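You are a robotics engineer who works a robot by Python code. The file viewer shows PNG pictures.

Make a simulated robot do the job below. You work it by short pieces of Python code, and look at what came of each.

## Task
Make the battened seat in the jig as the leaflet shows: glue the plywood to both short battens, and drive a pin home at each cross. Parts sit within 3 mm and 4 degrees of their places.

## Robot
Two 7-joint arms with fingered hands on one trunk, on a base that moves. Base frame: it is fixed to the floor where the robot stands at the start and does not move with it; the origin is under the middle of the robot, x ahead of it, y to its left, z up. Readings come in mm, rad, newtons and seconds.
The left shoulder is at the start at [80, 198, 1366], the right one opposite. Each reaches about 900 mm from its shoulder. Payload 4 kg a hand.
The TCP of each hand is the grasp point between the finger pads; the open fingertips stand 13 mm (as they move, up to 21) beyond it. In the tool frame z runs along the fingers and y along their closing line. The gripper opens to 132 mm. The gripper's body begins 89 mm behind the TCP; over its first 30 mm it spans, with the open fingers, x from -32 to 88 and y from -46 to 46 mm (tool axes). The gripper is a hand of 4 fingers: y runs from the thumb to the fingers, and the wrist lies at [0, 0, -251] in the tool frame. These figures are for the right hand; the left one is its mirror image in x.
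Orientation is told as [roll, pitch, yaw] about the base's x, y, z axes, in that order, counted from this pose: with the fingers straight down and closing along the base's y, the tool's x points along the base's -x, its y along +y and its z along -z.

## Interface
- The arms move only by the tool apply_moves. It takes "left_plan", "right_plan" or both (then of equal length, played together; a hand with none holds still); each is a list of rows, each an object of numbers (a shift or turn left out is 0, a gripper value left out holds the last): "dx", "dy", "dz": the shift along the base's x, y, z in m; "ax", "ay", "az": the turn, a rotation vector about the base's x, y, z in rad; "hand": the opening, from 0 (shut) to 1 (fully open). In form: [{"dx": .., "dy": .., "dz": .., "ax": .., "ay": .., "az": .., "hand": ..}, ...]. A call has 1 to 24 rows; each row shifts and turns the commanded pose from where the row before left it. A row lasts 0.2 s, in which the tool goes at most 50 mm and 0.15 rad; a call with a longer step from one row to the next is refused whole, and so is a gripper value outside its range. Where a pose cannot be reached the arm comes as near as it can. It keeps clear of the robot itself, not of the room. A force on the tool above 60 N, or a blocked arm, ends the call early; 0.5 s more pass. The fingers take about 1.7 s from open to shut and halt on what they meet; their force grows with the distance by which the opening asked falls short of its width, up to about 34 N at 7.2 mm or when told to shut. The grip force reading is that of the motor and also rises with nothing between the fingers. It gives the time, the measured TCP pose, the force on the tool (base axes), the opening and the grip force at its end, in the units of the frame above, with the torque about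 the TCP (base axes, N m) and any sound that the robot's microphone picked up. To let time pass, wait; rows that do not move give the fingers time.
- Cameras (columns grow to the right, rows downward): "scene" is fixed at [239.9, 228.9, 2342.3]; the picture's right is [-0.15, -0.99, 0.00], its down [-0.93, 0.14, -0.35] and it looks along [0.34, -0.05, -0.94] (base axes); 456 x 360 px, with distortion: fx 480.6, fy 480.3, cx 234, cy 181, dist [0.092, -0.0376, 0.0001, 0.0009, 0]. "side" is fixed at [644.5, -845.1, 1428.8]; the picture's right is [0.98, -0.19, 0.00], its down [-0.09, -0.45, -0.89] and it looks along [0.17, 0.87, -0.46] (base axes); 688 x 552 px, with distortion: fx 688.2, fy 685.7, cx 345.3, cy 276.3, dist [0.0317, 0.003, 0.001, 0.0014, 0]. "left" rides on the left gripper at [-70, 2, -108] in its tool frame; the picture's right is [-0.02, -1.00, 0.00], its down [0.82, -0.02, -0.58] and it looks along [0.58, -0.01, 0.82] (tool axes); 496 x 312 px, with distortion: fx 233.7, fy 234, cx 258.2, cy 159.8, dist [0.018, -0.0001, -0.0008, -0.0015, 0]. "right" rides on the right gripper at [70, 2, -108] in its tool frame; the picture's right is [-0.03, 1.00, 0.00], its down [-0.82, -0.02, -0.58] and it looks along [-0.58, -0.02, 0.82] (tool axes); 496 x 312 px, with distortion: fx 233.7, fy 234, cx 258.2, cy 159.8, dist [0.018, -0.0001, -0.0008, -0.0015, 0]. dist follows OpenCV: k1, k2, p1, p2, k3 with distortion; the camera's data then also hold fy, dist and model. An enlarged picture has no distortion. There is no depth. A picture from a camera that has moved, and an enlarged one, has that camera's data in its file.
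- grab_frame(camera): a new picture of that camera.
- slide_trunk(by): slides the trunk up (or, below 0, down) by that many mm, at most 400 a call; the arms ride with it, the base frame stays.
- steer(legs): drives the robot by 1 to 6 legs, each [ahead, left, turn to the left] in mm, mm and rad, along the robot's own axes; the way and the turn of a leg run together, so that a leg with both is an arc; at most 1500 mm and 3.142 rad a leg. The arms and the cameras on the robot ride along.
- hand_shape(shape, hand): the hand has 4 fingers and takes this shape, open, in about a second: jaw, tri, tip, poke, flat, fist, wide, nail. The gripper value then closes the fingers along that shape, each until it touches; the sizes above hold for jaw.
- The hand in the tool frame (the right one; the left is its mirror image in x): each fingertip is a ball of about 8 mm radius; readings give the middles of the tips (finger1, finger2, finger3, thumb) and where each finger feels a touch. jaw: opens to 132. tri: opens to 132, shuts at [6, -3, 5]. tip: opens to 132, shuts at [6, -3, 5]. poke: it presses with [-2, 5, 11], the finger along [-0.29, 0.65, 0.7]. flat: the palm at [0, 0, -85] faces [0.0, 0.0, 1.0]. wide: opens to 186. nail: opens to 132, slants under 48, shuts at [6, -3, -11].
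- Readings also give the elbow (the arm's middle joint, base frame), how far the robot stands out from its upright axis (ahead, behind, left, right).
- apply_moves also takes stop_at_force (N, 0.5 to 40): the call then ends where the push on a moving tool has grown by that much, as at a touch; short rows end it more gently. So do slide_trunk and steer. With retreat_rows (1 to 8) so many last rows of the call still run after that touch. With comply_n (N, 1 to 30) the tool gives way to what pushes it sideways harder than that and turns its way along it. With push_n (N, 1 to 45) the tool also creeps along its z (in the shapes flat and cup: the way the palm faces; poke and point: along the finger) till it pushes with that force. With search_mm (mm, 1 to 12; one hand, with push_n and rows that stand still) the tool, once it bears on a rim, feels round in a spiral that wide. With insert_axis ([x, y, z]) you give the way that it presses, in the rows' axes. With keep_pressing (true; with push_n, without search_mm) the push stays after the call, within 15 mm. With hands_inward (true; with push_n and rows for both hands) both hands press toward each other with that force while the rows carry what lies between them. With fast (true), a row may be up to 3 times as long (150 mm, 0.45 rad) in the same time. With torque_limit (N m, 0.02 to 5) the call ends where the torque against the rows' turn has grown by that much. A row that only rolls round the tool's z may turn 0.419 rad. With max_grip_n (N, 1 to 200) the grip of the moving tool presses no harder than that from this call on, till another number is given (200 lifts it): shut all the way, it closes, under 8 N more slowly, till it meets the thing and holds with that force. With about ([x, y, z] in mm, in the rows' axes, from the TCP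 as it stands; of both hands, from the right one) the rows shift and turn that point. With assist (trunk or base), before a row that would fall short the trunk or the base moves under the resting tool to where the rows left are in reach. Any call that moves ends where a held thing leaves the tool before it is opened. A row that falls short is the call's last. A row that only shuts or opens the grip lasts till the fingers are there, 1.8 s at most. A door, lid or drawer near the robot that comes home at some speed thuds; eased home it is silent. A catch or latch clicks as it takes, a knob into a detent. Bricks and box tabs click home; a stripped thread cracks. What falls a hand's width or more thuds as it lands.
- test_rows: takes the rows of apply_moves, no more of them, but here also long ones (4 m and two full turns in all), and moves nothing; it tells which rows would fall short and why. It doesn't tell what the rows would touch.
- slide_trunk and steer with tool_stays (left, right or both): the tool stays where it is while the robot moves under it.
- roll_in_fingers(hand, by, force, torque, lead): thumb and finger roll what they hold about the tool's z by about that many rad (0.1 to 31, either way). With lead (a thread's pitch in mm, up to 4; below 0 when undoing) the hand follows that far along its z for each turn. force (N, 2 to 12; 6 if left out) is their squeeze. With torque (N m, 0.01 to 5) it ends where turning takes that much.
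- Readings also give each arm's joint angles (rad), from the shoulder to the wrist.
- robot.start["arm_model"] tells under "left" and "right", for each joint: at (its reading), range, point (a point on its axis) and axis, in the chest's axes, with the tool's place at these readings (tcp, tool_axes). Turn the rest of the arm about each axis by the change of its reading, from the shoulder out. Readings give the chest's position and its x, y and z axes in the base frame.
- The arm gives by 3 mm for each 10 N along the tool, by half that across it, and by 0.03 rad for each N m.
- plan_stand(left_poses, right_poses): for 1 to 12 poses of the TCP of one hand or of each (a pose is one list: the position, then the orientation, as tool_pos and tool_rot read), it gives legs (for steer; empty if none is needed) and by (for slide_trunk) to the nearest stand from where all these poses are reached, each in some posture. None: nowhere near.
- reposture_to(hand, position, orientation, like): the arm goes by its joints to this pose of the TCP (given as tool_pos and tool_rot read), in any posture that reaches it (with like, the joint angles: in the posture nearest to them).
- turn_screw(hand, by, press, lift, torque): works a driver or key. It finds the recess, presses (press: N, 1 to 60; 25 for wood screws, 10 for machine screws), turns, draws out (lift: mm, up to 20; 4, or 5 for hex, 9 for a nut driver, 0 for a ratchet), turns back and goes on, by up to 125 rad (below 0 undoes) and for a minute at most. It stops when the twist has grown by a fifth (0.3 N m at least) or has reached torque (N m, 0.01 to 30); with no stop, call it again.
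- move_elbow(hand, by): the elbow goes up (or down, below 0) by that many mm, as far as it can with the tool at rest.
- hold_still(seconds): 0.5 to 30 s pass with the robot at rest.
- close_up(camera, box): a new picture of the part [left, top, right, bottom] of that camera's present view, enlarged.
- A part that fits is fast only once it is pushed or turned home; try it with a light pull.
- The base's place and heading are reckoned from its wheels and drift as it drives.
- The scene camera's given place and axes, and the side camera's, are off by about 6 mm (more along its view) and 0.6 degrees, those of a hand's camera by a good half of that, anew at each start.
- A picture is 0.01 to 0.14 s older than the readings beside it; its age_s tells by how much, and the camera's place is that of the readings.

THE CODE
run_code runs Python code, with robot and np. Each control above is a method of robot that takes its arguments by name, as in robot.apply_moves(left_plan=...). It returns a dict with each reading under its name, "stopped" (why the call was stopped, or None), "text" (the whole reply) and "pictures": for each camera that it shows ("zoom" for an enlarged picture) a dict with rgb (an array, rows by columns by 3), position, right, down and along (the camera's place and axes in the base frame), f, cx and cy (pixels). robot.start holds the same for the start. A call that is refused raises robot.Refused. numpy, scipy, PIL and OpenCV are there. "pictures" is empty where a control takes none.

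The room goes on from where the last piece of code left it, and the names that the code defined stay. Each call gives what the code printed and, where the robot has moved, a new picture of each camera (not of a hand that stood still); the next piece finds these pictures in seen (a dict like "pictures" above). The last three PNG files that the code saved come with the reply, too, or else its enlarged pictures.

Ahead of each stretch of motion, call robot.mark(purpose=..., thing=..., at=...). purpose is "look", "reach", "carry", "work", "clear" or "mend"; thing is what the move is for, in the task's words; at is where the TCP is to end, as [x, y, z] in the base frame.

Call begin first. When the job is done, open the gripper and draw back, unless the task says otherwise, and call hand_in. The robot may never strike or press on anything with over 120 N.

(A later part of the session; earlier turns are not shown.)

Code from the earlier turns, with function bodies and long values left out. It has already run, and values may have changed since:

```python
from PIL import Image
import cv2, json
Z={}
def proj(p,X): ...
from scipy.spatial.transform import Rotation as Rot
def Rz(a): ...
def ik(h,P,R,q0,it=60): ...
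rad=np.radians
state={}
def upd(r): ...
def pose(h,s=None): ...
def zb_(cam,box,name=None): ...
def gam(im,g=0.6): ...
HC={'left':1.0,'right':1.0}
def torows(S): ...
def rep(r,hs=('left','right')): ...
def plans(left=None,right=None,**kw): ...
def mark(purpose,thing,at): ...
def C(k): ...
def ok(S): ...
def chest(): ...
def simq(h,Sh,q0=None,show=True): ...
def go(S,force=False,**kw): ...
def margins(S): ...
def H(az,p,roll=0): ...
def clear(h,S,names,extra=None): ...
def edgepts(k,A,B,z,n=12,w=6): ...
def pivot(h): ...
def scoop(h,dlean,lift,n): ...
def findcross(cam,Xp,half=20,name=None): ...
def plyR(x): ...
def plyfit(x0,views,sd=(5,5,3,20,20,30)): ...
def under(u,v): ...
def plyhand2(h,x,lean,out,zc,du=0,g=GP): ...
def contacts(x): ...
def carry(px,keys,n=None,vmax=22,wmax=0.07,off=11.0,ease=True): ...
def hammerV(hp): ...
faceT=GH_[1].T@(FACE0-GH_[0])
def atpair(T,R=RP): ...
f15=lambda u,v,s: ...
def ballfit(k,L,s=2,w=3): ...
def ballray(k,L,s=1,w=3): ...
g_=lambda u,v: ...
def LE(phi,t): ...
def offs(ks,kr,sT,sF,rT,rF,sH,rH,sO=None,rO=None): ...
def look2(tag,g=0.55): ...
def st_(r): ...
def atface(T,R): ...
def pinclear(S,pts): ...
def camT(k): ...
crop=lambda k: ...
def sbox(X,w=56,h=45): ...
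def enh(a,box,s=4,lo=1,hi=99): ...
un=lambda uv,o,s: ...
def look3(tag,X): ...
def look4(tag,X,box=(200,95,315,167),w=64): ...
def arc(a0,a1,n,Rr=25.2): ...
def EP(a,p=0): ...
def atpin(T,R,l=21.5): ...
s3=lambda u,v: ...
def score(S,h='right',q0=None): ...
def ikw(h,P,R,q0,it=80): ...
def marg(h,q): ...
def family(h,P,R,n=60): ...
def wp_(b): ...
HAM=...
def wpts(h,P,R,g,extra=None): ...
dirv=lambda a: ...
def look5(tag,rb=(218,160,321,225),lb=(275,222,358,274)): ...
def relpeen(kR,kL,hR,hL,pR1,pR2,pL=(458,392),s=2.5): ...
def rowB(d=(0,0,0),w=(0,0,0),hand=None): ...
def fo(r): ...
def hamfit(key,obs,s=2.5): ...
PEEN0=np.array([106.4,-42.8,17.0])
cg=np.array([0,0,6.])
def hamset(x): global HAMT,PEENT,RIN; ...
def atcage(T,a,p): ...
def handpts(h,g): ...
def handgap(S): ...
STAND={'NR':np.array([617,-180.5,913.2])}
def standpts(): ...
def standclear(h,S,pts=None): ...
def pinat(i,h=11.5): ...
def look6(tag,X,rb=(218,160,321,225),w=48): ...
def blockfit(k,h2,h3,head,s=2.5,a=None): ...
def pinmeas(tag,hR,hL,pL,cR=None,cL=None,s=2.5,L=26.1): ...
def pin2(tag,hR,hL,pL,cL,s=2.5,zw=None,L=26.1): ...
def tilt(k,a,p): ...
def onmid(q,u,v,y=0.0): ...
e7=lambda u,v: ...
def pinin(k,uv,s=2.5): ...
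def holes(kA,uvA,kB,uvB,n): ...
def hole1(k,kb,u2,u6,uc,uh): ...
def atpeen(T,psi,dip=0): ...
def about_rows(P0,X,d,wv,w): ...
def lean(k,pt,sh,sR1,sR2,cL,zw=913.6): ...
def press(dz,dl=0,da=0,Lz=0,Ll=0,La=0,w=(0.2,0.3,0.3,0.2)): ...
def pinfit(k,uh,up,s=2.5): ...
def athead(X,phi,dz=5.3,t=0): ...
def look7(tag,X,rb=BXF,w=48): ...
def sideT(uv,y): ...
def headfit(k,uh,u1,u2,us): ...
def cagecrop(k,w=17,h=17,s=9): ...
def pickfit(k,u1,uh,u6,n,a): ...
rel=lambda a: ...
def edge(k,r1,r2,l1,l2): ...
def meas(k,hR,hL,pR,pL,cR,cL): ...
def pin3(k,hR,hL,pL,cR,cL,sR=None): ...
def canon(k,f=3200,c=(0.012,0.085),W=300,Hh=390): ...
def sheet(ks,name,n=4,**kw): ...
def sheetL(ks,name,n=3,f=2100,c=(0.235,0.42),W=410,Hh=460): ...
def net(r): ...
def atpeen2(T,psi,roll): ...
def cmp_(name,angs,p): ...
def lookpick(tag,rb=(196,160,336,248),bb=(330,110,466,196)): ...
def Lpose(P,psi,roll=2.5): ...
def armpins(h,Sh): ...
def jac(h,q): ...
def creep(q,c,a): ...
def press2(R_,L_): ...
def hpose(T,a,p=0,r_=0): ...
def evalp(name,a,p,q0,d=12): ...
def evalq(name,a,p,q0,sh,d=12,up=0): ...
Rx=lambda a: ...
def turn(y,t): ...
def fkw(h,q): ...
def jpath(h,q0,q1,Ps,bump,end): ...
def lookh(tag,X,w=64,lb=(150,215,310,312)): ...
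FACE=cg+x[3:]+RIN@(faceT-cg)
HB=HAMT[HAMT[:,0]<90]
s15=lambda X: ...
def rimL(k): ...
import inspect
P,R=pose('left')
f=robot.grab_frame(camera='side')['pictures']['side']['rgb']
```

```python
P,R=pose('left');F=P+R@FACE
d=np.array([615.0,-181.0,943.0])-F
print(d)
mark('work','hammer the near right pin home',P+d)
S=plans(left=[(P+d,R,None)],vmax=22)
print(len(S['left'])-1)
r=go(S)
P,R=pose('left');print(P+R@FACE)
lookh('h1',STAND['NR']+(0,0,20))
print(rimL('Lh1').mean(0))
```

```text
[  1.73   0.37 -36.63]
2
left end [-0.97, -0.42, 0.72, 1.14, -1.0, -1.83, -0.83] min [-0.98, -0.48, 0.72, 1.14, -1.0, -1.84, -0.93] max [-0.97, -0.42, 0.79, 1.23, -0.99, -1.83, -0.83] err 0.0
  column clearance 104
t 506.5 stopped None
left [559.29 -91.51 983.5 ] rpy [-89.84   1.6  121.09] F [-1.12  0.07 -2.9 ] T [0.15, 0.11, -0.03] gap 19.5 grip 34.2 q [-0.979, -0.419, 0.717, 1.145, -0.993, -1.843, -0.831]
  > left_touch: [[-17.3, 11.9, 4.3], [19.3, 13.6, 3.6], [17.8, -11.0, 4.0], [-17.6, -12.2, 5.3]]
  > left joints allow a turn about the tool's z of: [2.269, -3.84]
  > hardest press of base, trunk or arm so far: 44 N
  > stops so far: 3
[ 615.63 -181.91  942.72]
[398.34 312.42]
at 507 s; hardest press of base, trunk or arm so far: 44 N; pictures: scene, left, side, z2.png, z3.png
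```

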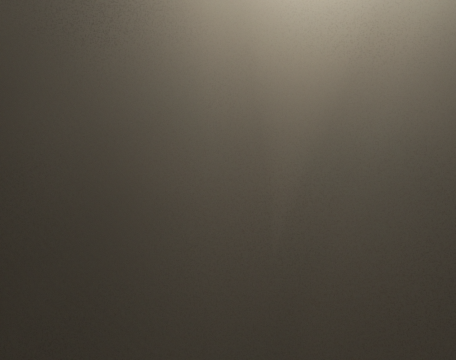

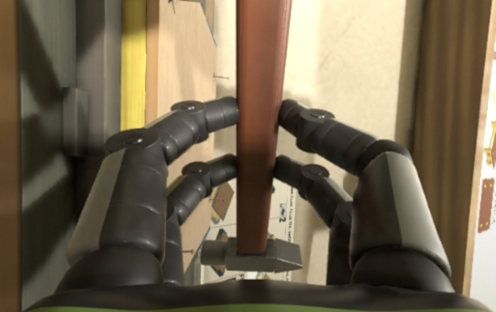

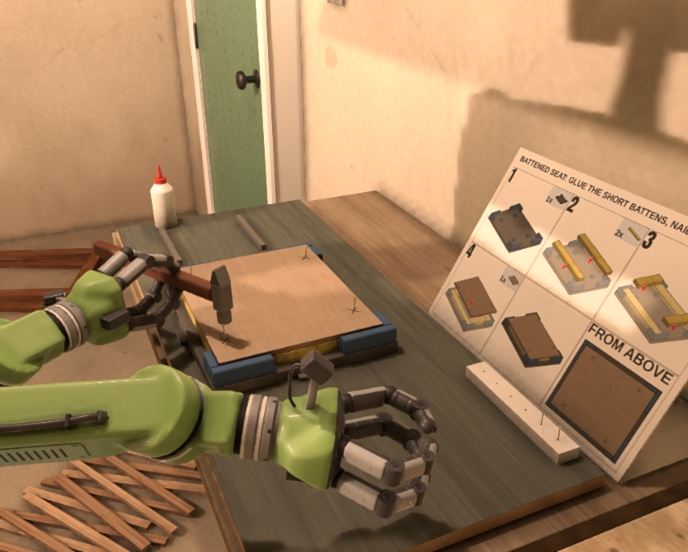

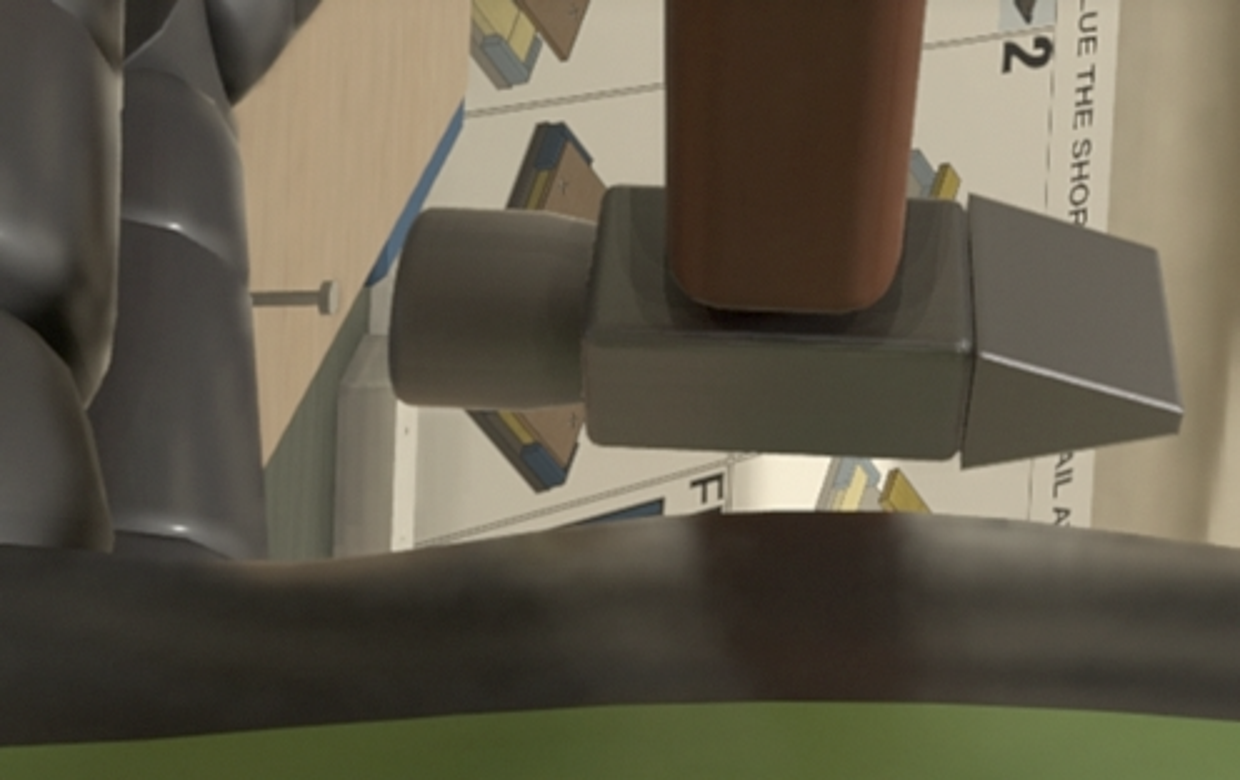

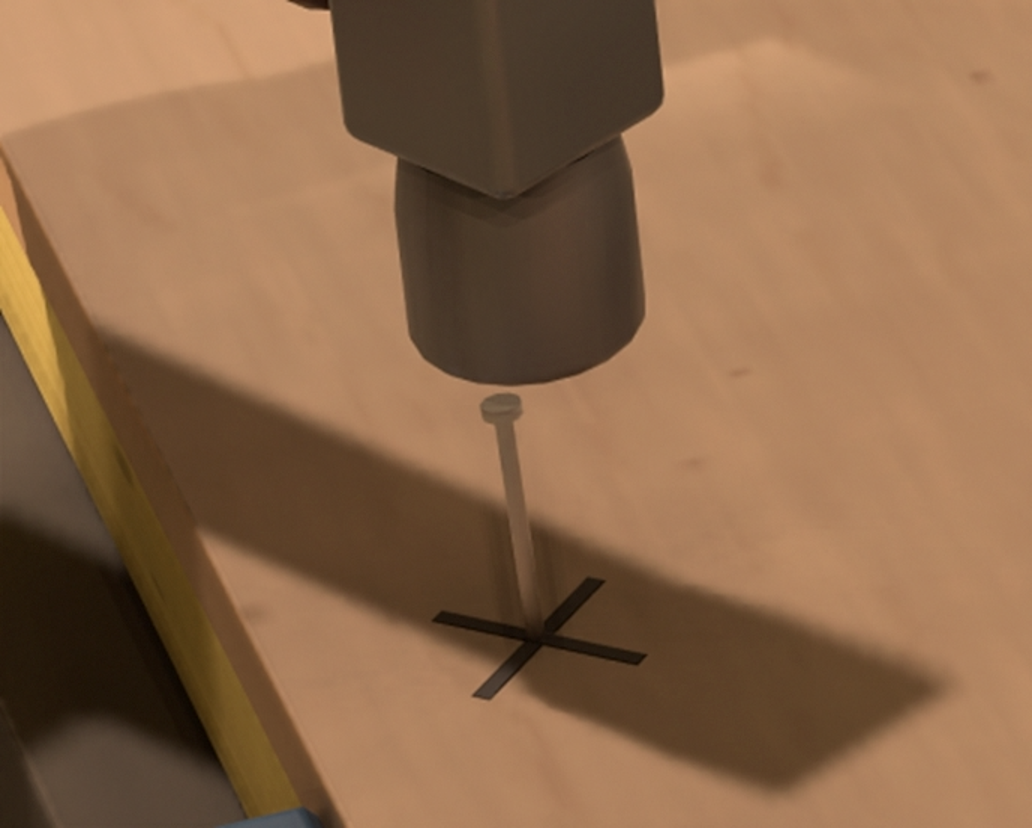

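```python
def jac(q,X,s):
    return np.array([(proj(q,X+e)-proj(q,X-e))/2*s for e in np.eye(3)]).T
def offs(tag,Lhead,sface,shead,Lface=None):
    qL=C('L'+tag);qs=C('s'+tag);P,R=qL['toolf'];F=P+R@FACE
    Lf=(proj(qL,F)+0.5)*2.5-0.5 if Lface is None else np.array(Lface,float)
    JL=jac(qL,F,2.5);Js=jac(qs,F,1.5)
    A=np.vstack([JL,Js]);b=np.r_[np.array(Lhead)-Lf,np.array(shead)-np.array(sface)]
    x,res,_,_=np.linalg.lstsq(A,b,rcond=None)
    print('face model',np.round(F,1),'head-face',np.round(x,1),'-> head (model frame)',np.round(F+x,1),'res',np.round(A@x-b,1))
    return F+x,A
hd,A=offs('h1',(333,297),(527,322),(501,402));print(np.round(A,1))
qs=C('sh1');P,R=pose('left');t=np.linspace(0,2*np.pi,48)
pts=P+(FACE+(np.c_[np.cos(t),0*t,np.sin(t)]*9.5)@RIN.T)@R.T;uv=(proj(qs,pts)+0.5)*1.5-0.5;print(uv.min(0),uv.max(0),uv.mean(0))
```

```text
face model [ 616.4 -181.8  943.3] head-face [-2.3  1.7 -7.4] -> head (model frame) [ 614.1 -180.1  935.9] res [-8.6  4.1  1.3 -8. ]
[[  2.    0.3   9.5]
 [ -4.4  -9.1   0.3]
 [ 11.5  -3.4  -1. ]
 [ -2.6  -5.5 -10.2]]
[396.28 283.28] [624.47 397.37] [512.03 340.82]
at 507 s; hardest press of base, trunk or arm so far: 44 N; pictures: none, as the robot has not moved
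```

```python
BL=[]
def snd(r): return [l for l in r['text'].split('\n') if any(w in l for w in('sound','heard','microphone'))]
def blowrows(aim,zc,up,d,n=1,gap=7,rollk=0.0,zb=1,zt=1,sink=0.0,ax=(0,0,1.)):
    """aim: (u,v) of face; zc: face height at contact; up: stroke over contact; d: commanded overshoot; rollk: rad of roll per mm of face travel"""
    P,R=pose('left');R0=R.copy();ax=np.array(ax,float);ax/=ax[2]
    def at(s,zc_):
        Rr=R0@Rz(-rollk*s);T=np.array([aim[0],aim[1],zc_])+ax*s
        return T-Rr@FACE,Rr
    seq=[(P,R,None)]
    for i in range(n):
        z_=zc-sink*i
        top=at(up,z_)+(None,);bot=at(-d,z_)+(None,)
        seq+=[top]*(1+zt)+[bot]*(1+zb)
    Re=R0;seq.append((np.array([aim[0],aim[1],zc-sink*n+gap])-Re@FACE,Re,None))
    return seq
seq=blowrows((615,-180),936.2,70,12)
rows=torows(seq);print([{k:round(v,4) for k,v in r_.items() if abs(v)>1e-5} for r_ in rows])
print({k:v.min() for k,v in clear('left',[(a,b,19/132) for a,b,_ in seq],['top','fences','base','bench']).items()})
mark('work','hammer the near right pin home',seq[-1][0])
r=upd(robot.apply_moves(left_plan=rows,fast=True));rep(r,('left',))
P,R=pose('left');print(P+R@FACE)
lookh('h2',STAND['NR']+(0,0,20))
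```

```text
[{'dx': -0.0011, 'dy': 0.0017, 'dz': 0.0635}, {}, {'dz': -0.082}, {}, {'dz': 0.019}]
{'top': np.int64(31), 'fences': np.int64(22), 'base': np.int64(37), 'bench': np.int64(35)}
t 508.0 stopped None
left [560.69 -87.94 983.5 ] rpy [-89.84   1.6  121.09] F [ 0.44 -0.31 -1.5 ] T [0.16, 0.09, -0.04] gap 20.2 grip 34.2 q [-0.97, -0.422, 0.716, 1.15, -0.998, -1.831, -0.836]
  > left_touch: [[-18.1, 12.1, 3.4], [18.1, 11.7, 2.9], [18.2, -11.7, 4.5], [-19.3, -11.7, 4.6]]
  > left joints allow a turn about the tool's z of: [2.269, -3.84]
  > hardest press of base, trunk or arm so far: 44 N
  > stops so far: 3
[ 617.03 -178.35  942.72]
at 508 s; hardest press of base, trunk or arm so far: 44 N; pictures: scene, side, z2.png, z3.png
```

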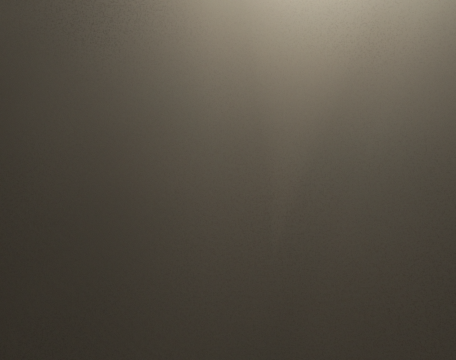

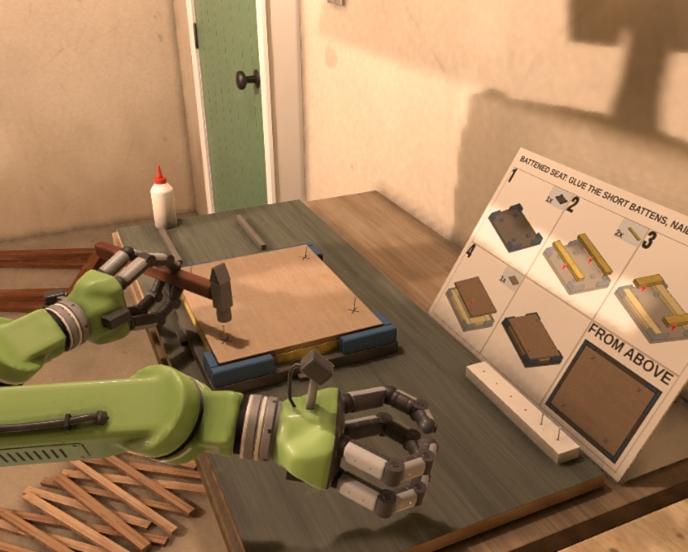

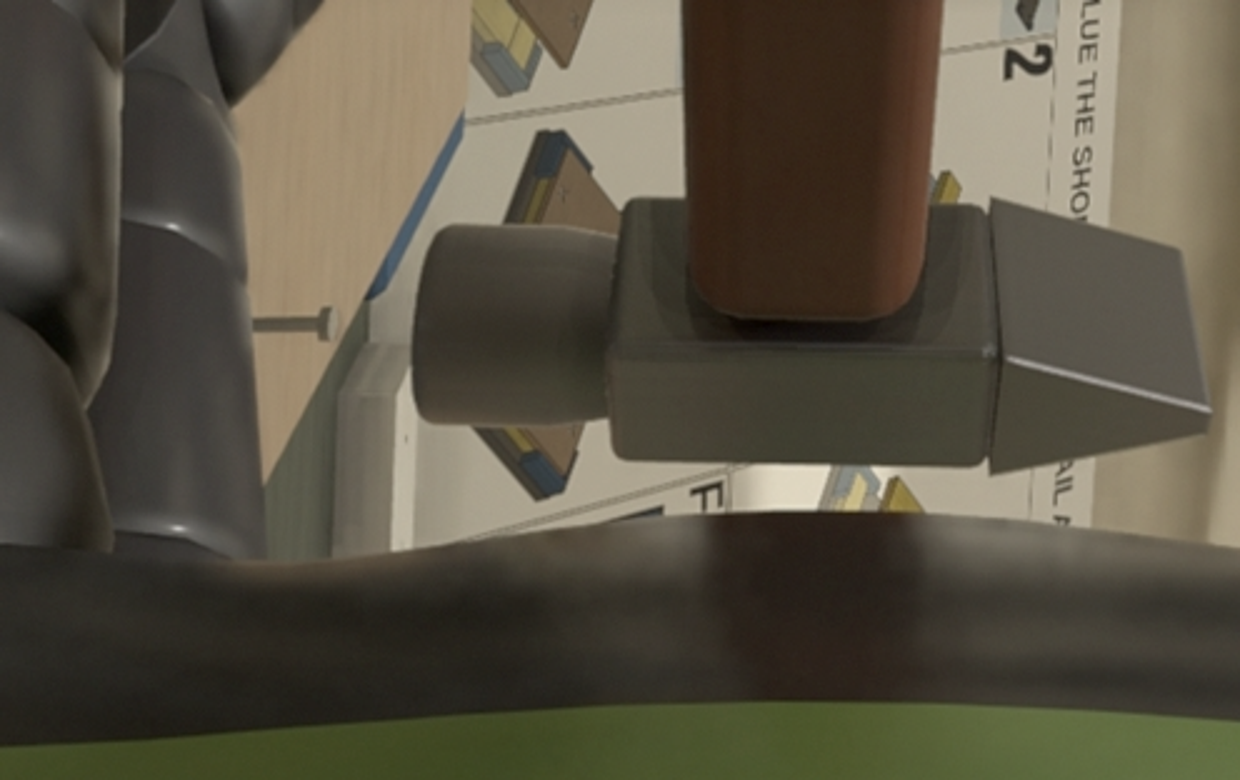

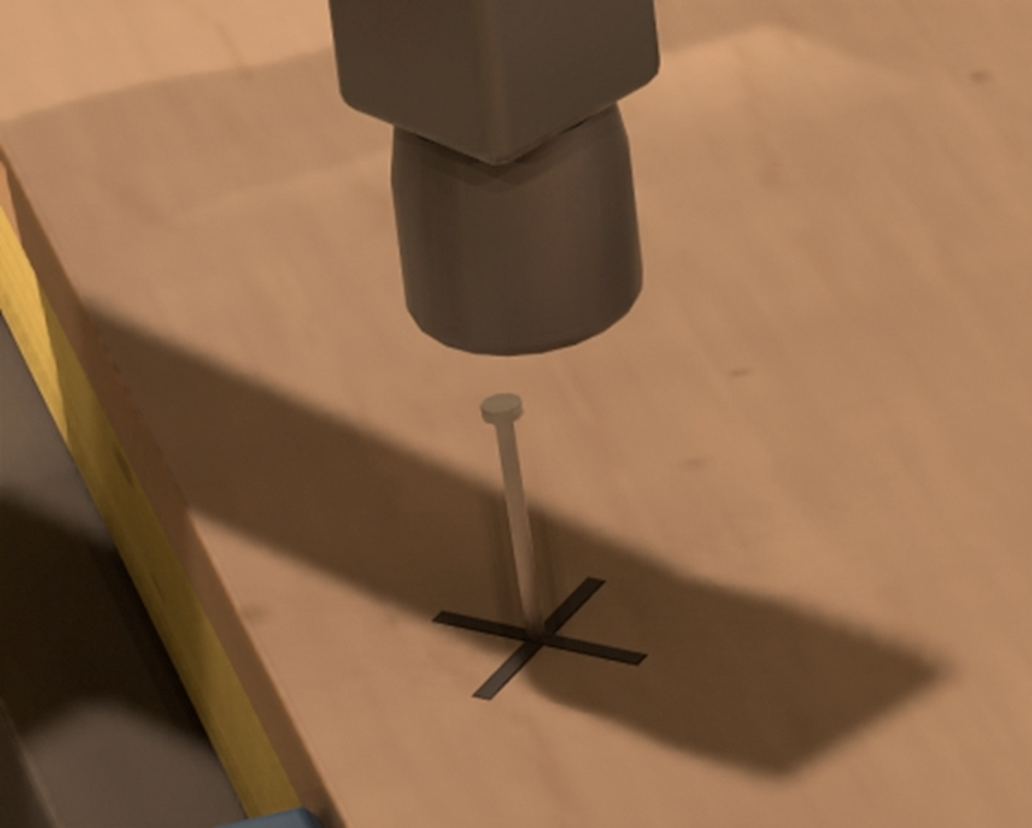

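```python
faceT0=np.linalg.solve(RIN,FACE-PEENT)+PEEN0  # face in the reference grip
print(faceT0, faceT)
def refit(key,obs):
    global FACE,HB
    x=hamfit(key,obs);hamset(x);FACE=cg+x[3:]+RIN@(faceT-cg);HB=HAMT[HAMT[:,0]<90]
    P,R=pose('left');axw=R@RIN@np.array([0,-1.,0]);print('FACE',np.round(FACE,1),'axis tilt (u,v) deg',np.round(np.degrees(axw[:2]),1),'rim',np.round(rimL(key).mean(0)))
refit('Lh1',dict(eb=(1157,250),et=(1183,413),bb=(971,194),bt=(978,352),bf=(963,467)))
refit('Lh2',dict(eb=(1180,250),et=(1212,412),bb=(992,199),bt=(1003,356),bf=(990,472)))
hd,A=offs('h2',(333,324),(524,297),(501,402))
from scipy.signal import lfilter
def simblow(seq,taus,interp=False,q0=None):
    Cp_,Cr_=chest();q=np.array(state['left_joint angles'] if q0 is None else q0,float);Q=[]
    aims=[seq[0]]
    for a,b in zip(seq[:-1],seq[1:]):
        w=Rot.from_matrix(b[1]@a[1].T).as_rotvec()
        aims+=[((a[0]+b[0])/2,Rot.from_rotvec(w/2).as_matrix()@a[1]),b]
    for a in aims: q,e=ik('left',Cr_.T@(a[0]-Cp_),Cr_.T@a[1],q,40);Q.append(q)
    Q=np.array(Q+[Q[-1]]*5);k=20
    X=np.repeat(Q,k,0)-Q[0]
    if interp: X=lfilter(np.ones(k)/k,1,X,axis=0)
    for t_ in taus: a_=np.exp(-0.1/k/t_);X=lfilter([1-a_],[1,-a_],X,axis=0)
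    X+=Q[0];F=np.array([(lambda p:p[0]+p[1]@FACE)(fkw('left',x)) for x in X])
    return F,X
MODELS={'exp.1':([0.1],False),'exp.05':([0.05],False),'2x.05':([0.05,0.05],False),'int+.1':([0.1],True),'int+.05':([0.05],True),'int+2x.04':([0.04,0.04],True),'2x.08':([0.08,0.08],False)}
def evalblow(seq,aim,zc):
    for k,(ta,it) in MODELS.items():
        F,X=simblow(seq,ta,it);i=F[:,2].argmin();j=np.argmax(F[:,2]<max(zc,F[i,2]+3));
        j=i
        while F[j,2]<max(zc,F[i,2]+3) and j>0: j-=1
        v=(F[j+1]-F[j-1])/0.01
        print('%10s over %.1f  off at contact'%(k,zc-F[i,2]),np.round(F[j,:2]-aim,1),'v',np.round(v),'at bottom',np.round(F[i,:2]-aim,1),'max qd %.1f'%(np.abs(np.diff(X,axis=0)).max()/0.005))
P,R=pose('left');F=P+R@FACE
for rk in(0,0.43/190):
    tot=190 if rk else 145
    seq=blowrows(F[:2],F[2]-9,tot-35,35,rollk=rk,zb=0);seq=seq[:-1]+[seq[1],seq[-1]];print(rk,[round(np.linalg.norm(b[0]-a[0])) for a,b in zip(seq[:-1],seq[1:])]);evalblow(seq,F[:2],F[2]-9)
```

```text
[106.71  40.05   8.37] [106.71  40.05   8.37]
in-grip rot deg [-0.5  3.3  2.1] t [ 0.5 -0.2  0.4] res 1.0
world tilt vs hanging ref (about dv, lv, z) deg [ 128.9   13.  -124.4]
FACE [105.6  43.8   2.3] axis tilt (u,v) deg [ 0.8 -0.1] rim [399. 309.]
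in-grip rot deg [-1.2  3.8  0.8] t [ 0.6 -0.3  0.4] res 1.34
world tilt vs hanging ref (about dv, lv, z) deg [ 127.9   10.9 -124.8]
FACE [106.6  41.3   0.8] axis tilt (u,v) deg [0.8 1.3] rim [421. 328.]
face model [ 618.3 -180.6  945.3] head-face [-2.6  0.6 -9.5] -> head (model frame) [ 615.7 -180.   935.9] res [-5.8  2.7  0.8 -5.3]
0 [101, 0, 145, 145, 103]
     exp.1 over 0.2  off at contact [ 1.8 -2.4] v [  -8.   11. -394.] at bottom [ 1.7 -2.3] max qd 2.7
    exp.05 over 24.3  off at contact [ 1.2 -1.7] v [  -7.   10. -737.] at bottom [ 0.5 -0.7] max qd 4.5
     2x.05 over 4.3  off at contact [ 1.4 -2. ] v [  -9.   13. -507.] at bottom [ 1.2 -1.7] max qd 2.2
    int+.1 over -7.2  off at contact [ 0.1 -0.2] v [ -1.   2. -34.] at bottom [-0.  0.] max qd 1.8
   int+.05 over 11.0  off at contact [ 1.2 -1.7] v [  -7.   10. -707.] at bottom [ 0.9 -1.3] max qd 2.1
 int+2x.04 over 5.7  off at contact [ 1.2 -1.7] v [  -9.   12. -391.] at bottom [ 1.  -1.4] max qd 2.0
     2x.08 over -7.3  off at contact [ 0.1 -0.2] v [ -1.   2. -34.] at bottom [-0.  0.] max qd 1.6
0.002263157894736842 [107, 0, 143, 143, 109]
     exp.1 over -7.2  off at contact [ 0.2 -0.3] v [ -2.   3. -32.] at bottom [-0.  0.] max qd 2.8
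    exp.05 over 21.0  off at contact [ 2. -3.] v [ -25.   37. -783.] at bottom [ 0.9 -1.4] max qd 4.7
     2x.05 over -5.1  off at contact [ 2.4 -3.6] v [ -18.   28. -542.] at bottom [ 2.2 -3.2] max qd 2.2
    int+.1 over -7.4  off at contact [ 0.2 -0.3] v [ -2.   3. -35.] at bottom [0. 0.] max qd 1.8
   int+.05 over 3.6  off at contact [ 1.9 -2.9] v [ -19.   29. -508.] at bottom [ 1.7 -2.5] max qd 2.1
 int+2x.04 over -3.3  off at contact [ 2.1 -3.2] v [ -14.   21. -342.] at bottom [ 1.9 -2.9] max qd 2.0
     2x.08 over -7.4  off at contact [ 0.2 -0.3] v [ -2.   3. -36.] at bottom [0. 0.] max qd 1.6
at 508 s; hardest press of base, trunk or arm so far: 44 N; pictures: none, as the robot has not moved
```

```python
CMD=[pose('left')[0].copy(),pose('left')[1].copy()]
HEAD=CMD[0]+CMD[1]@FACE+np.array([-2.6,0.6,-9.5])
def swing(head,d,n=1,L=148,comp=(-1.3,1.8),rollk=0.0,zt=1,sink=0.0,ax=(0,0,1.),R0=None,first_wait=True,dry=False):
    "strokes of L mm of face travel that are commanded d beyond the head; ends at the top"
    P,R=CMD;R0=RC if R0 is None else R0;ax=np.array(ax,float);ax/=np.linalg.norm(ax)
    def at(s,i):
        Rr=R0@Rz(-rollk*s);T=head+np.r_[comp,0]+ax*(s-sink*i)
        return (T-Rr@FACE,Rr,None)
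    seq=[(P,R,None)];top=at(L-d,0)
    if np.linalg.norm(top[0]-P)>20: seq+=[top]*2
    else: seq+=[top]
    for i in range(n):
        seq+=[at(-d,i),at(L-d,i)]
        if i<n-1: seq+=[at(L-d,i+1)]*zt
    if dry: return seq
    r=upd(robot.apply_moves(left_plan=torows(seq),fast=True))
    if not r['stopped']: CMD[0],CMD[1]=seq[-1][0],seq[-1][1]
    print('t',r['t'],'stopped',r['stopped'],'pose-cmd',np.round(pose('left')[0]-CMD[0],1),'gap',r['left_finger_gap'],'touch',r.get('left_touch'))
    for l in r['text'].split('\n'):
        if not l.startswith(('t:','left_','right_','left joints','trunk','robot x','stands','chest')): print('  >',l)
    return r
RC=CMD[1].copy()
seq=swing(HEAD,35,dry=True);print([np.round(s[0]).tolist() for s in seq]);margins({'left':seq});print(ok({'left':seq}))
mark('work','hammer the near right pin home',seq[-1][0])
r=swing(HEAD,35)
lookh('h3',STAND['NR']+(0,0,20))
```

```text
[[561.0, -88.0, 984.0], [557.0, -86.0, 1087.0], [557.0, -86.0, 1087.0], [557.0, -86.0, 939.0], [557.0, -86.0, 1087.0]]
left end [-0.97, -0.58, 0.93, 1.37, -0.98, -1.84, -1.12] min [-0.97, -0.58, 0.63, 1.04, -1.0, -1.84, -1.12] max [-0.97, -0.35, 0.93, 1.38, -0.98, -1.83, -0.7] err 0.001
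  column clearance 104
True
t 510.0 stopped None pose-cmd [ 2.5  0.3 -1. ] gap 20.2 touch [[-18.5, 12.0, 5.2], [17.9, 12.9, 2.8], [18.2, -10.8, 3.7], [-18.0, -11.0, 4.8]]
  > hardest press of base, trunk or arm so far: 44 N
  > stops so far: 3
at 510 s; hardest press of base, trunk or arm so far: 44 N; pictures: scene, left, side, z2.png, z3.png
```

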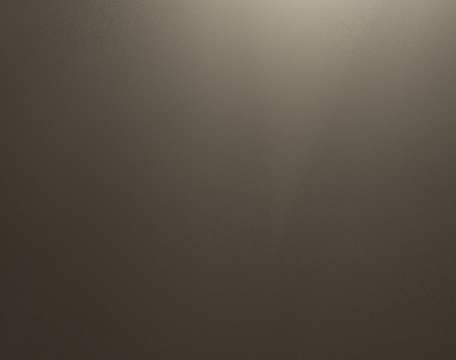

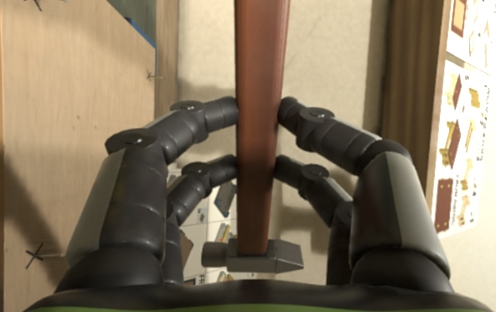

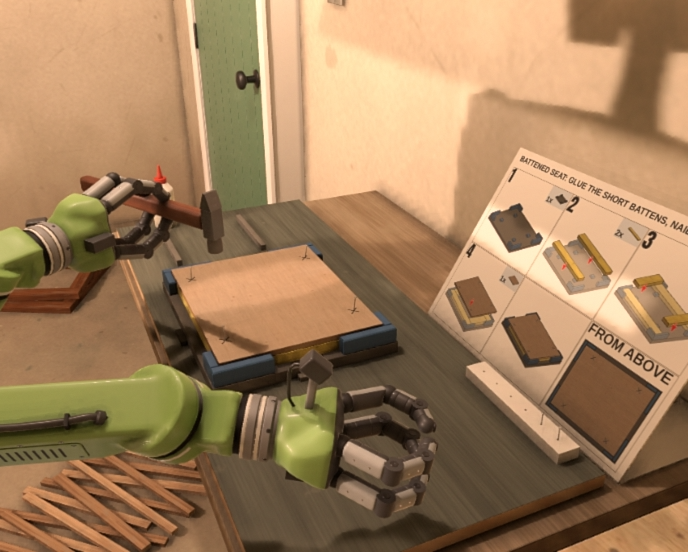

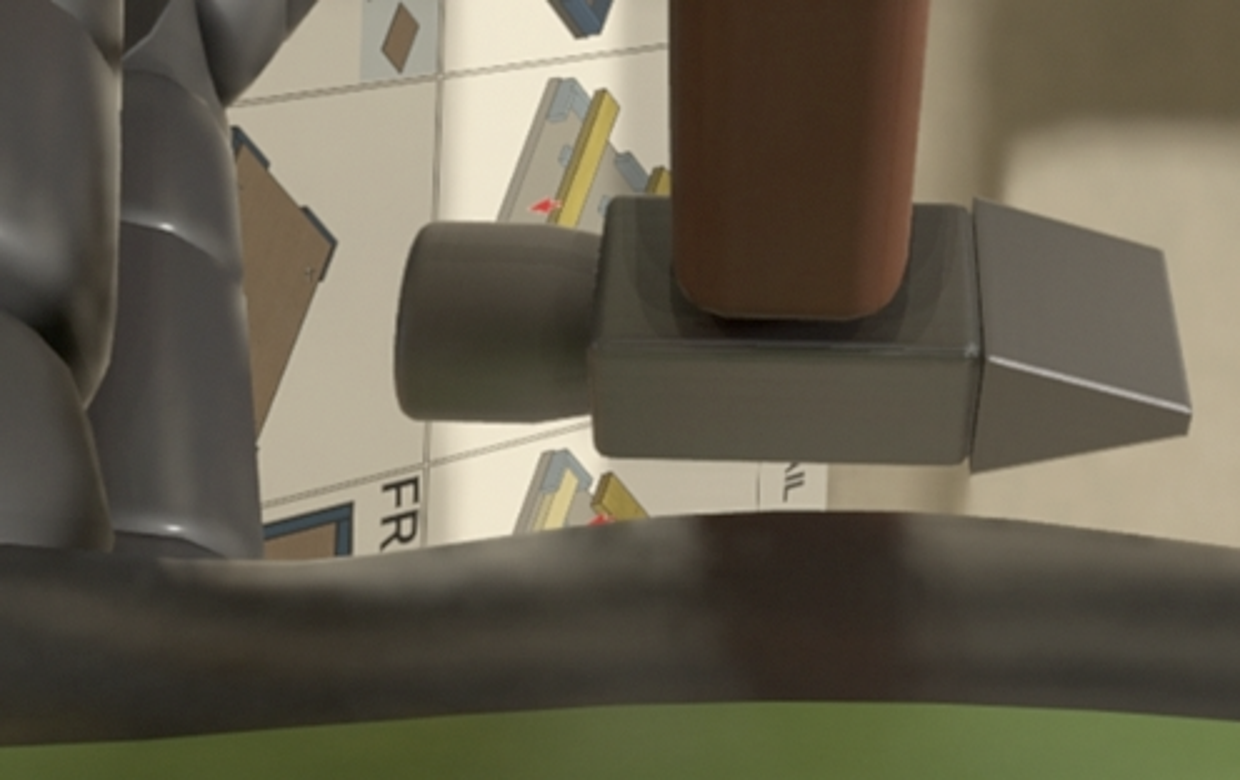

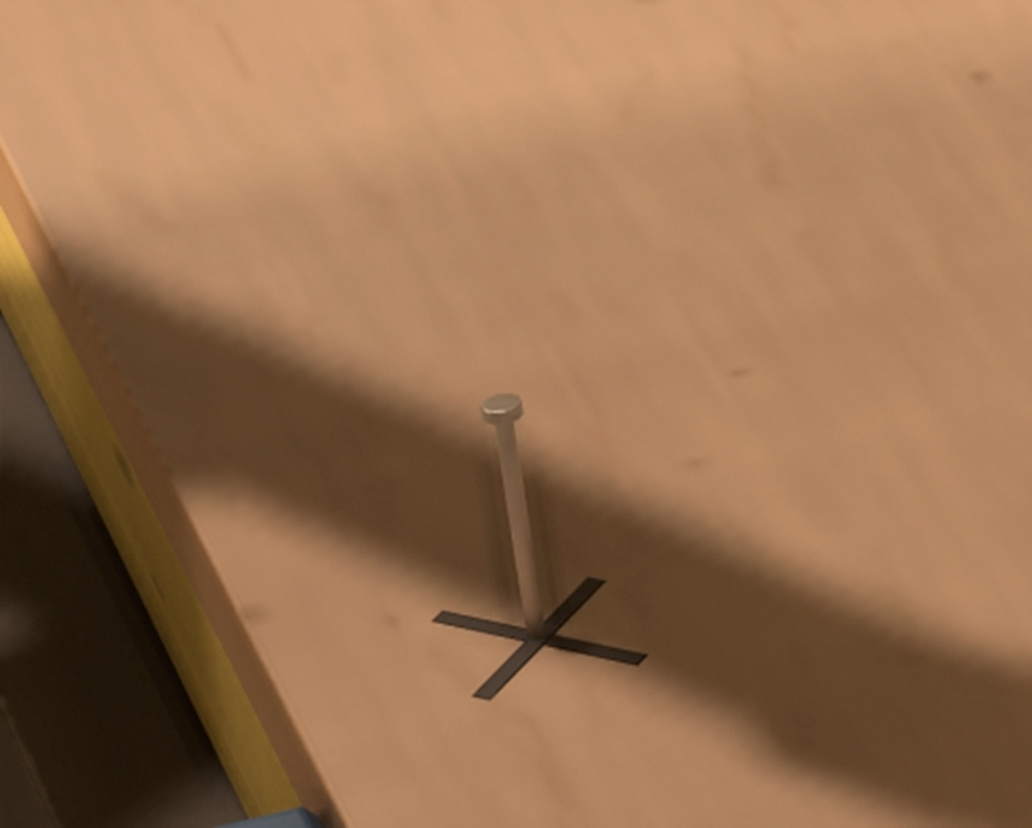

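```python
refit('Lh3',dict(eb=(1162,251),et=(1190,412),bb=(976,198),bt=(987,356),bf=(972,472)))
g=robot.grab_frame(camera='side');print({k:v for k,v in g.items() if k!='pictures'})
r=swing(HEAD,52)
lookh('h4',STAND['NR']+(0,0,20))
```

```text
in-grip rot deg [-1.5  3.7  1.8] t [ 0.8 -0.3  0.4] res 0.94
world tilt vs hanging ref (about dv, lv, z) deg [ 128.    12.1 -125.7]
FACE [106.1  43.1   0.8] axis tilt (u,v) deg [1.6 0.6] rim [404. 324.]
{'stopped': None, 'text': 'taken', 'taken': ''}
t 511.1 stopped None pose-cmd [ 0.1  0.4 -1. ] gap 19.4 touch [[-17.8, 12.1, 3.9], [18.0, 12.1, 2.9], [19.0, -12.5, 4.2], [-19.2, -12.0, 5.2]]
  > hardest press of base, trunk or arm so far: 44 N
  > stops so far: 3
at 511 s; hardest press of base, trunk or arm so far: 44 N; pictures: scene, left, side, z2.png, z3.png
```

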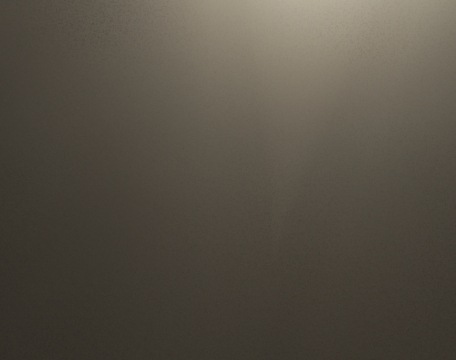

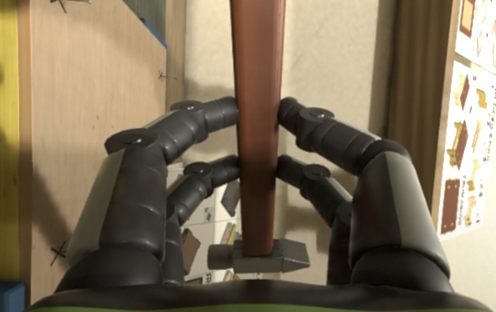

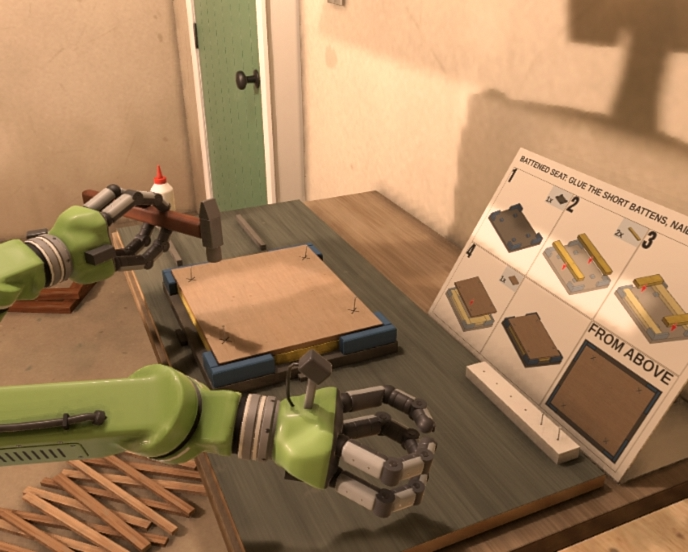

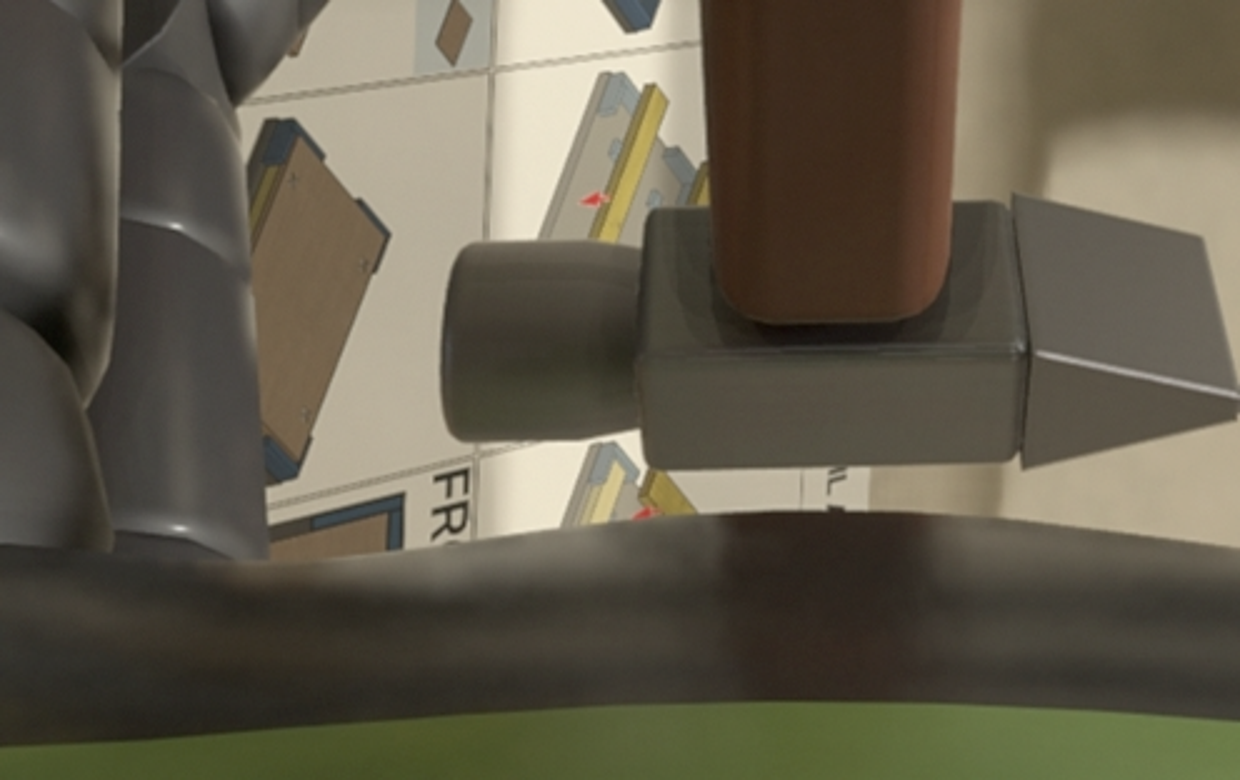

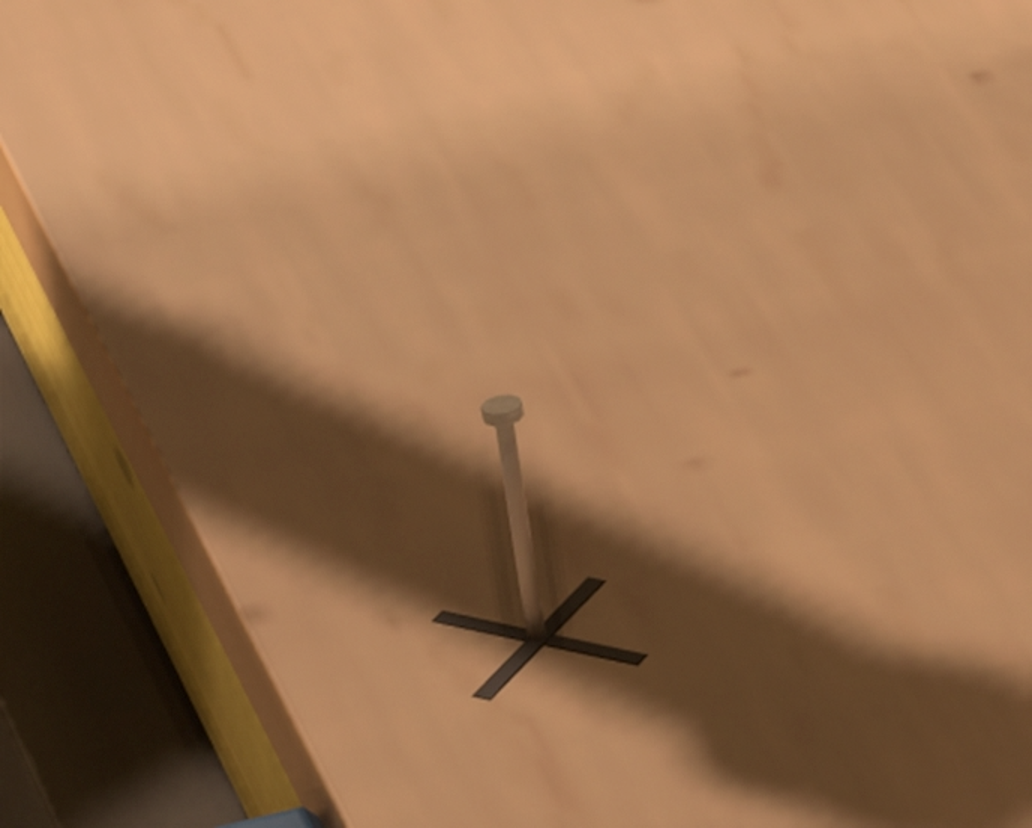

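```python
refit('Lh4',dict(eb=(1202,236),et=(1238,399),bb=(1014,194),bt=(1032,351),bf=(1023,468)))
print(state['left_fingertips'],state['left_finger_gap'],state['left_grasp_force'],HC)
def shift(k0,k1,c,w=22):
    a=cv2.cvtColor(Z[k0]['rgb'],cv2.COLOR_RGB2GRAY).astype(np.float32);b=cv2.cvtColor(Z[k1]['rgb'],cv2.COLOR_RGB2GRAY).astype(np.float32)
    x,y=int(c[0]/1.5),int(c[1]/1.5)
    return a[y-w:y+w,x-w:x+w],b[y-w:y+w,x-w:x+w]
ims=[]
for k in('sh1','sh2','sh3','sh4'):
    a=Z[k]['rgb'][250:290,315:355];ims.append(np.array(Image.fromarray(gam(a,0.85)).resize((320,320),Image.BICUBIC)))
Image.fromarray(np.hstack(ims)).save('z1.png')
Z['Lw4']=zb_('left',[150,0,370,312]);Image.fromarray(gam(Z['Lw4']['rgb'],0.7)).resize((992,624),Image.BICUBIC).save('z2.png')
print(HAM.min(0),HAM.max(0))
```

```text
in-grip rot deg [-2.8  3.8 -0.7] t [ 0.9 -0.3  0.2] res 1.14
world tilt vs hanging ref (about dv, lv, z) deg [ 125.3    8.6 -126.1]
FACE [107.9  38.4  -0.5] axis tilt (u,v) deg [1.7 3.8] rim [448. 346.]
[[-17.3, 15.6, 3.6], [18.1, 15.7, 3.4], [17.5, -17.1, 4.0], [-19.2, -16.1, 5.1]] 19.4 33.9 {'left': np.float64(0.0), 'right': np.float64(0.09090909090909091)}
[-160.   -40.     4.6   10. ] [106.5  30.    5.   13. ]
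at 511 s; hardest press of base, trunk or arm so far: 44 N; pictures: z1.png, z2.png
```

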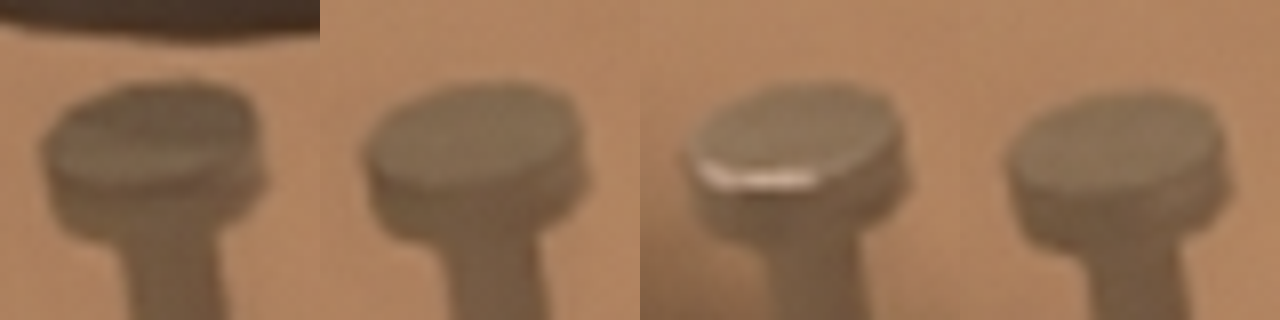

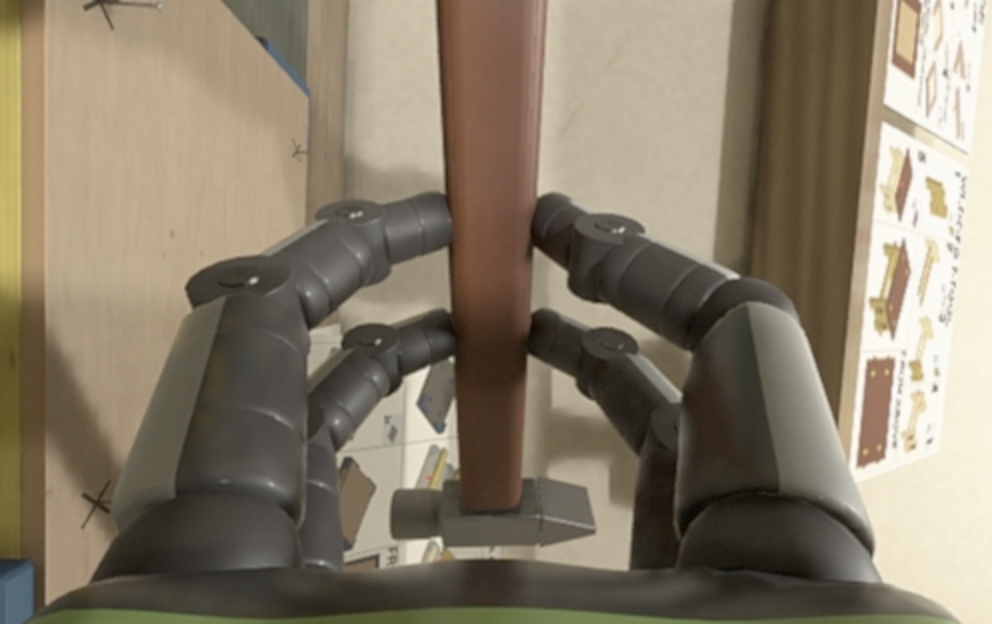

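```python
XIN=hamfit('Lh4',dict(eb=(1202,236),et=(1238,399),bb=(1014,194),bt=(1032,351),bf=(1023,468)))
def nominal(x,tilt=(0,0),a=28,rz=2.0):
    "grip as it sags in the down-stroke; hand orientation that sets the head's axis at this tilt (deg toward u, v)"
    global FACE,RC,RIN
    x=np.array(x,float);x[2]=rad(rz);hamset(x);FACE=cg+x[3:]+RIN@(faceT-cg)
    R=H(a,0,-90)@RIN.T;t=np.radians(tilt);RC=Rot.from_rotvec([-t[1],t[0],0]).as_matrix()@R
    print('FACE',np.round(FACE,1),'axis',np.round(np.degrees((RC@RIN@np.array([0,-1.,0]))[:2]),1),'turn from CMD deg',np.round(np.degrees(Rot.from_matrix(RC@CMD[1].T).as_rotvec()),1))
nominal(XIN,(-1,0))
MODELS={'exp.1':([0.1],False),'2x.05':([0.05,0.05],False),'int+.08':([0.08],True),'int+2x.05':([0.05,0.05],True),'int+3x.035':([0.035]*3,True),'2x.065':([0.065,0.065],False)}
def evalblow(seq,aim,zc,i0=3):
    for k,(ta,it) in MODELS.items():
        F,X=simblow(seq,ta,it);i=F[40*i0:,2].argmin()+40*i0
        j=i
        while F[j,2]<max(zc,F[i,2]+3) and j>0: j-=1
        v=(F[j+1]-F[j-1])/0.01
        print('%10s over %.1f  off at contact'%(k,zc-F[i,2]),np.round(F[j,:2]-aim,1),'v',np.round(v),'at bottom',np.round(F[i,:2]-aim,1),'max qd %.1f'%(np.abs(np.diff(X,axis=0)).max()/0.005))
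for d,L,rk,cp in((52,148,0,(-1.3,1.8)),(67,194,0.44/194,(-2,3))):
    seq=swing(HEAD,d,L=L,rollk=rk,comp=cp,dry=True);print(d,L,[round(np.linalg.norm(b[0]-a[0])) for a,b in zip(seq[:-1],seq[1:])]);evalblow(seq,HEAD[:2],HEAD[2],1)
    print(np.round(simq('left',seq,show=False),2))
```

```text
in-grip rot deg [-2.8  3.8 -0.7] t [ 0.9 -0.3  0.2] res 1.14
world tilt vs hanging ref (about dv, lv, z) deg [ 125.3    8.6 -126.1]
FACE [106.   43.3  -0.6] axis [-1. -0.] turn from CMD deg [ 1.1 -3.8  0.8]
52 148 [3, 148, 148]
     exp.1 over 17.0  off at contact [ 0.7 -1.1] v [  -1.    1. -558.] at bottom [ 0.5 -0.7] max qd 3.1
     2x.05 over 21.4  off at contact [ 0.4 -0.6] v [   1.   -1. -698.] at bottom [ 0.  -0.1] max qd 2.5
   int+.08 over 15.3  off at contact [ 0.5 -0.8] v [   2.   -2. -684.] at bottom [ 0.1 -0.3] max qd 2.1
 int+2x.05 over 15.7  off at contact [ 0.4 -0.7] v [  -4.    5. -562.] at bottom [-0.  -0.1] max qd 2.1
int+3x.035 over 19.7  off at contact [ 0.2 -0.5] v [  -2.    2. -646.] at bottom [-0.2  0.2] max qd 2.2
    2x.065 over 8.9  off at contact [ 0.7 -1. ] v [  -3.    4. -547.] at bottom [ 0.3 -0.5] max qd 2.1
[[-0.97 -0.54  0.87  1.36 -0.98 -1.84 -1.08]
 [-0.98 -0.51  0.84  1.32 -1.04 -1.86 -1.  ]
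 [-0.98 -0.25  0.52  0.94 -1.03 -1.9  -0.55]
 [-0.98 -0.52  0.85  1.31 -1.04 -1.86 -1.  ]]
67 194 [9, 147, 147]
     exp.1 over 22.3  off at contact [ 1.4 -1.9] v [  -8.   11. -713.] at bottom [ 0.8 -1.2] max qd 3.3
     2x.05 over 27.4  off at contact [ 1.1 -1.6] v [  -6.    9. -903.] at bottom [ 0.3 -0.5] max qd 2.6
   int+.08 over 19.7  off at contact [ 1.2 -1.7] v [  -6.    8. -881.] at bottom [ 0.5 -0.8] max qd 2.3
 int+2x.05 over 20.0  off at contact [ 1.1 -1.6] v [ -10.   14. -726.] at bottom [ 0.4 -0.6] max qd 2.2
int+3x.035 over 25.1  off at contact [ 1.  -1.4] v [  -8.   11. -838.] at bottom [ 0.1 -0.2] max qd 2.3
    2x.065 over 11.5  off at contact [ 1.3 -1.9] v [  -9.   12. -701.] at bottom [ 0.9 -1.2] max qd 2.2
[[-0.97 -0.54  0.87  1.36 -0.98 -1.84 -1.08]
 [-0.97 -0.52  0.8   1.37 -1.05 -1.85 -0.73]
 [-0.98 -0.24  0.54  0.9  -1.03 -1.9  -0.7 ]
 [-0.97 -0.53  0.82  1.35 -1.05 -1.85 -0.72]]
at 511 s; hardest press of base, trunk or arm so far: 44 N; pictures: none, as the robot has not moved
```

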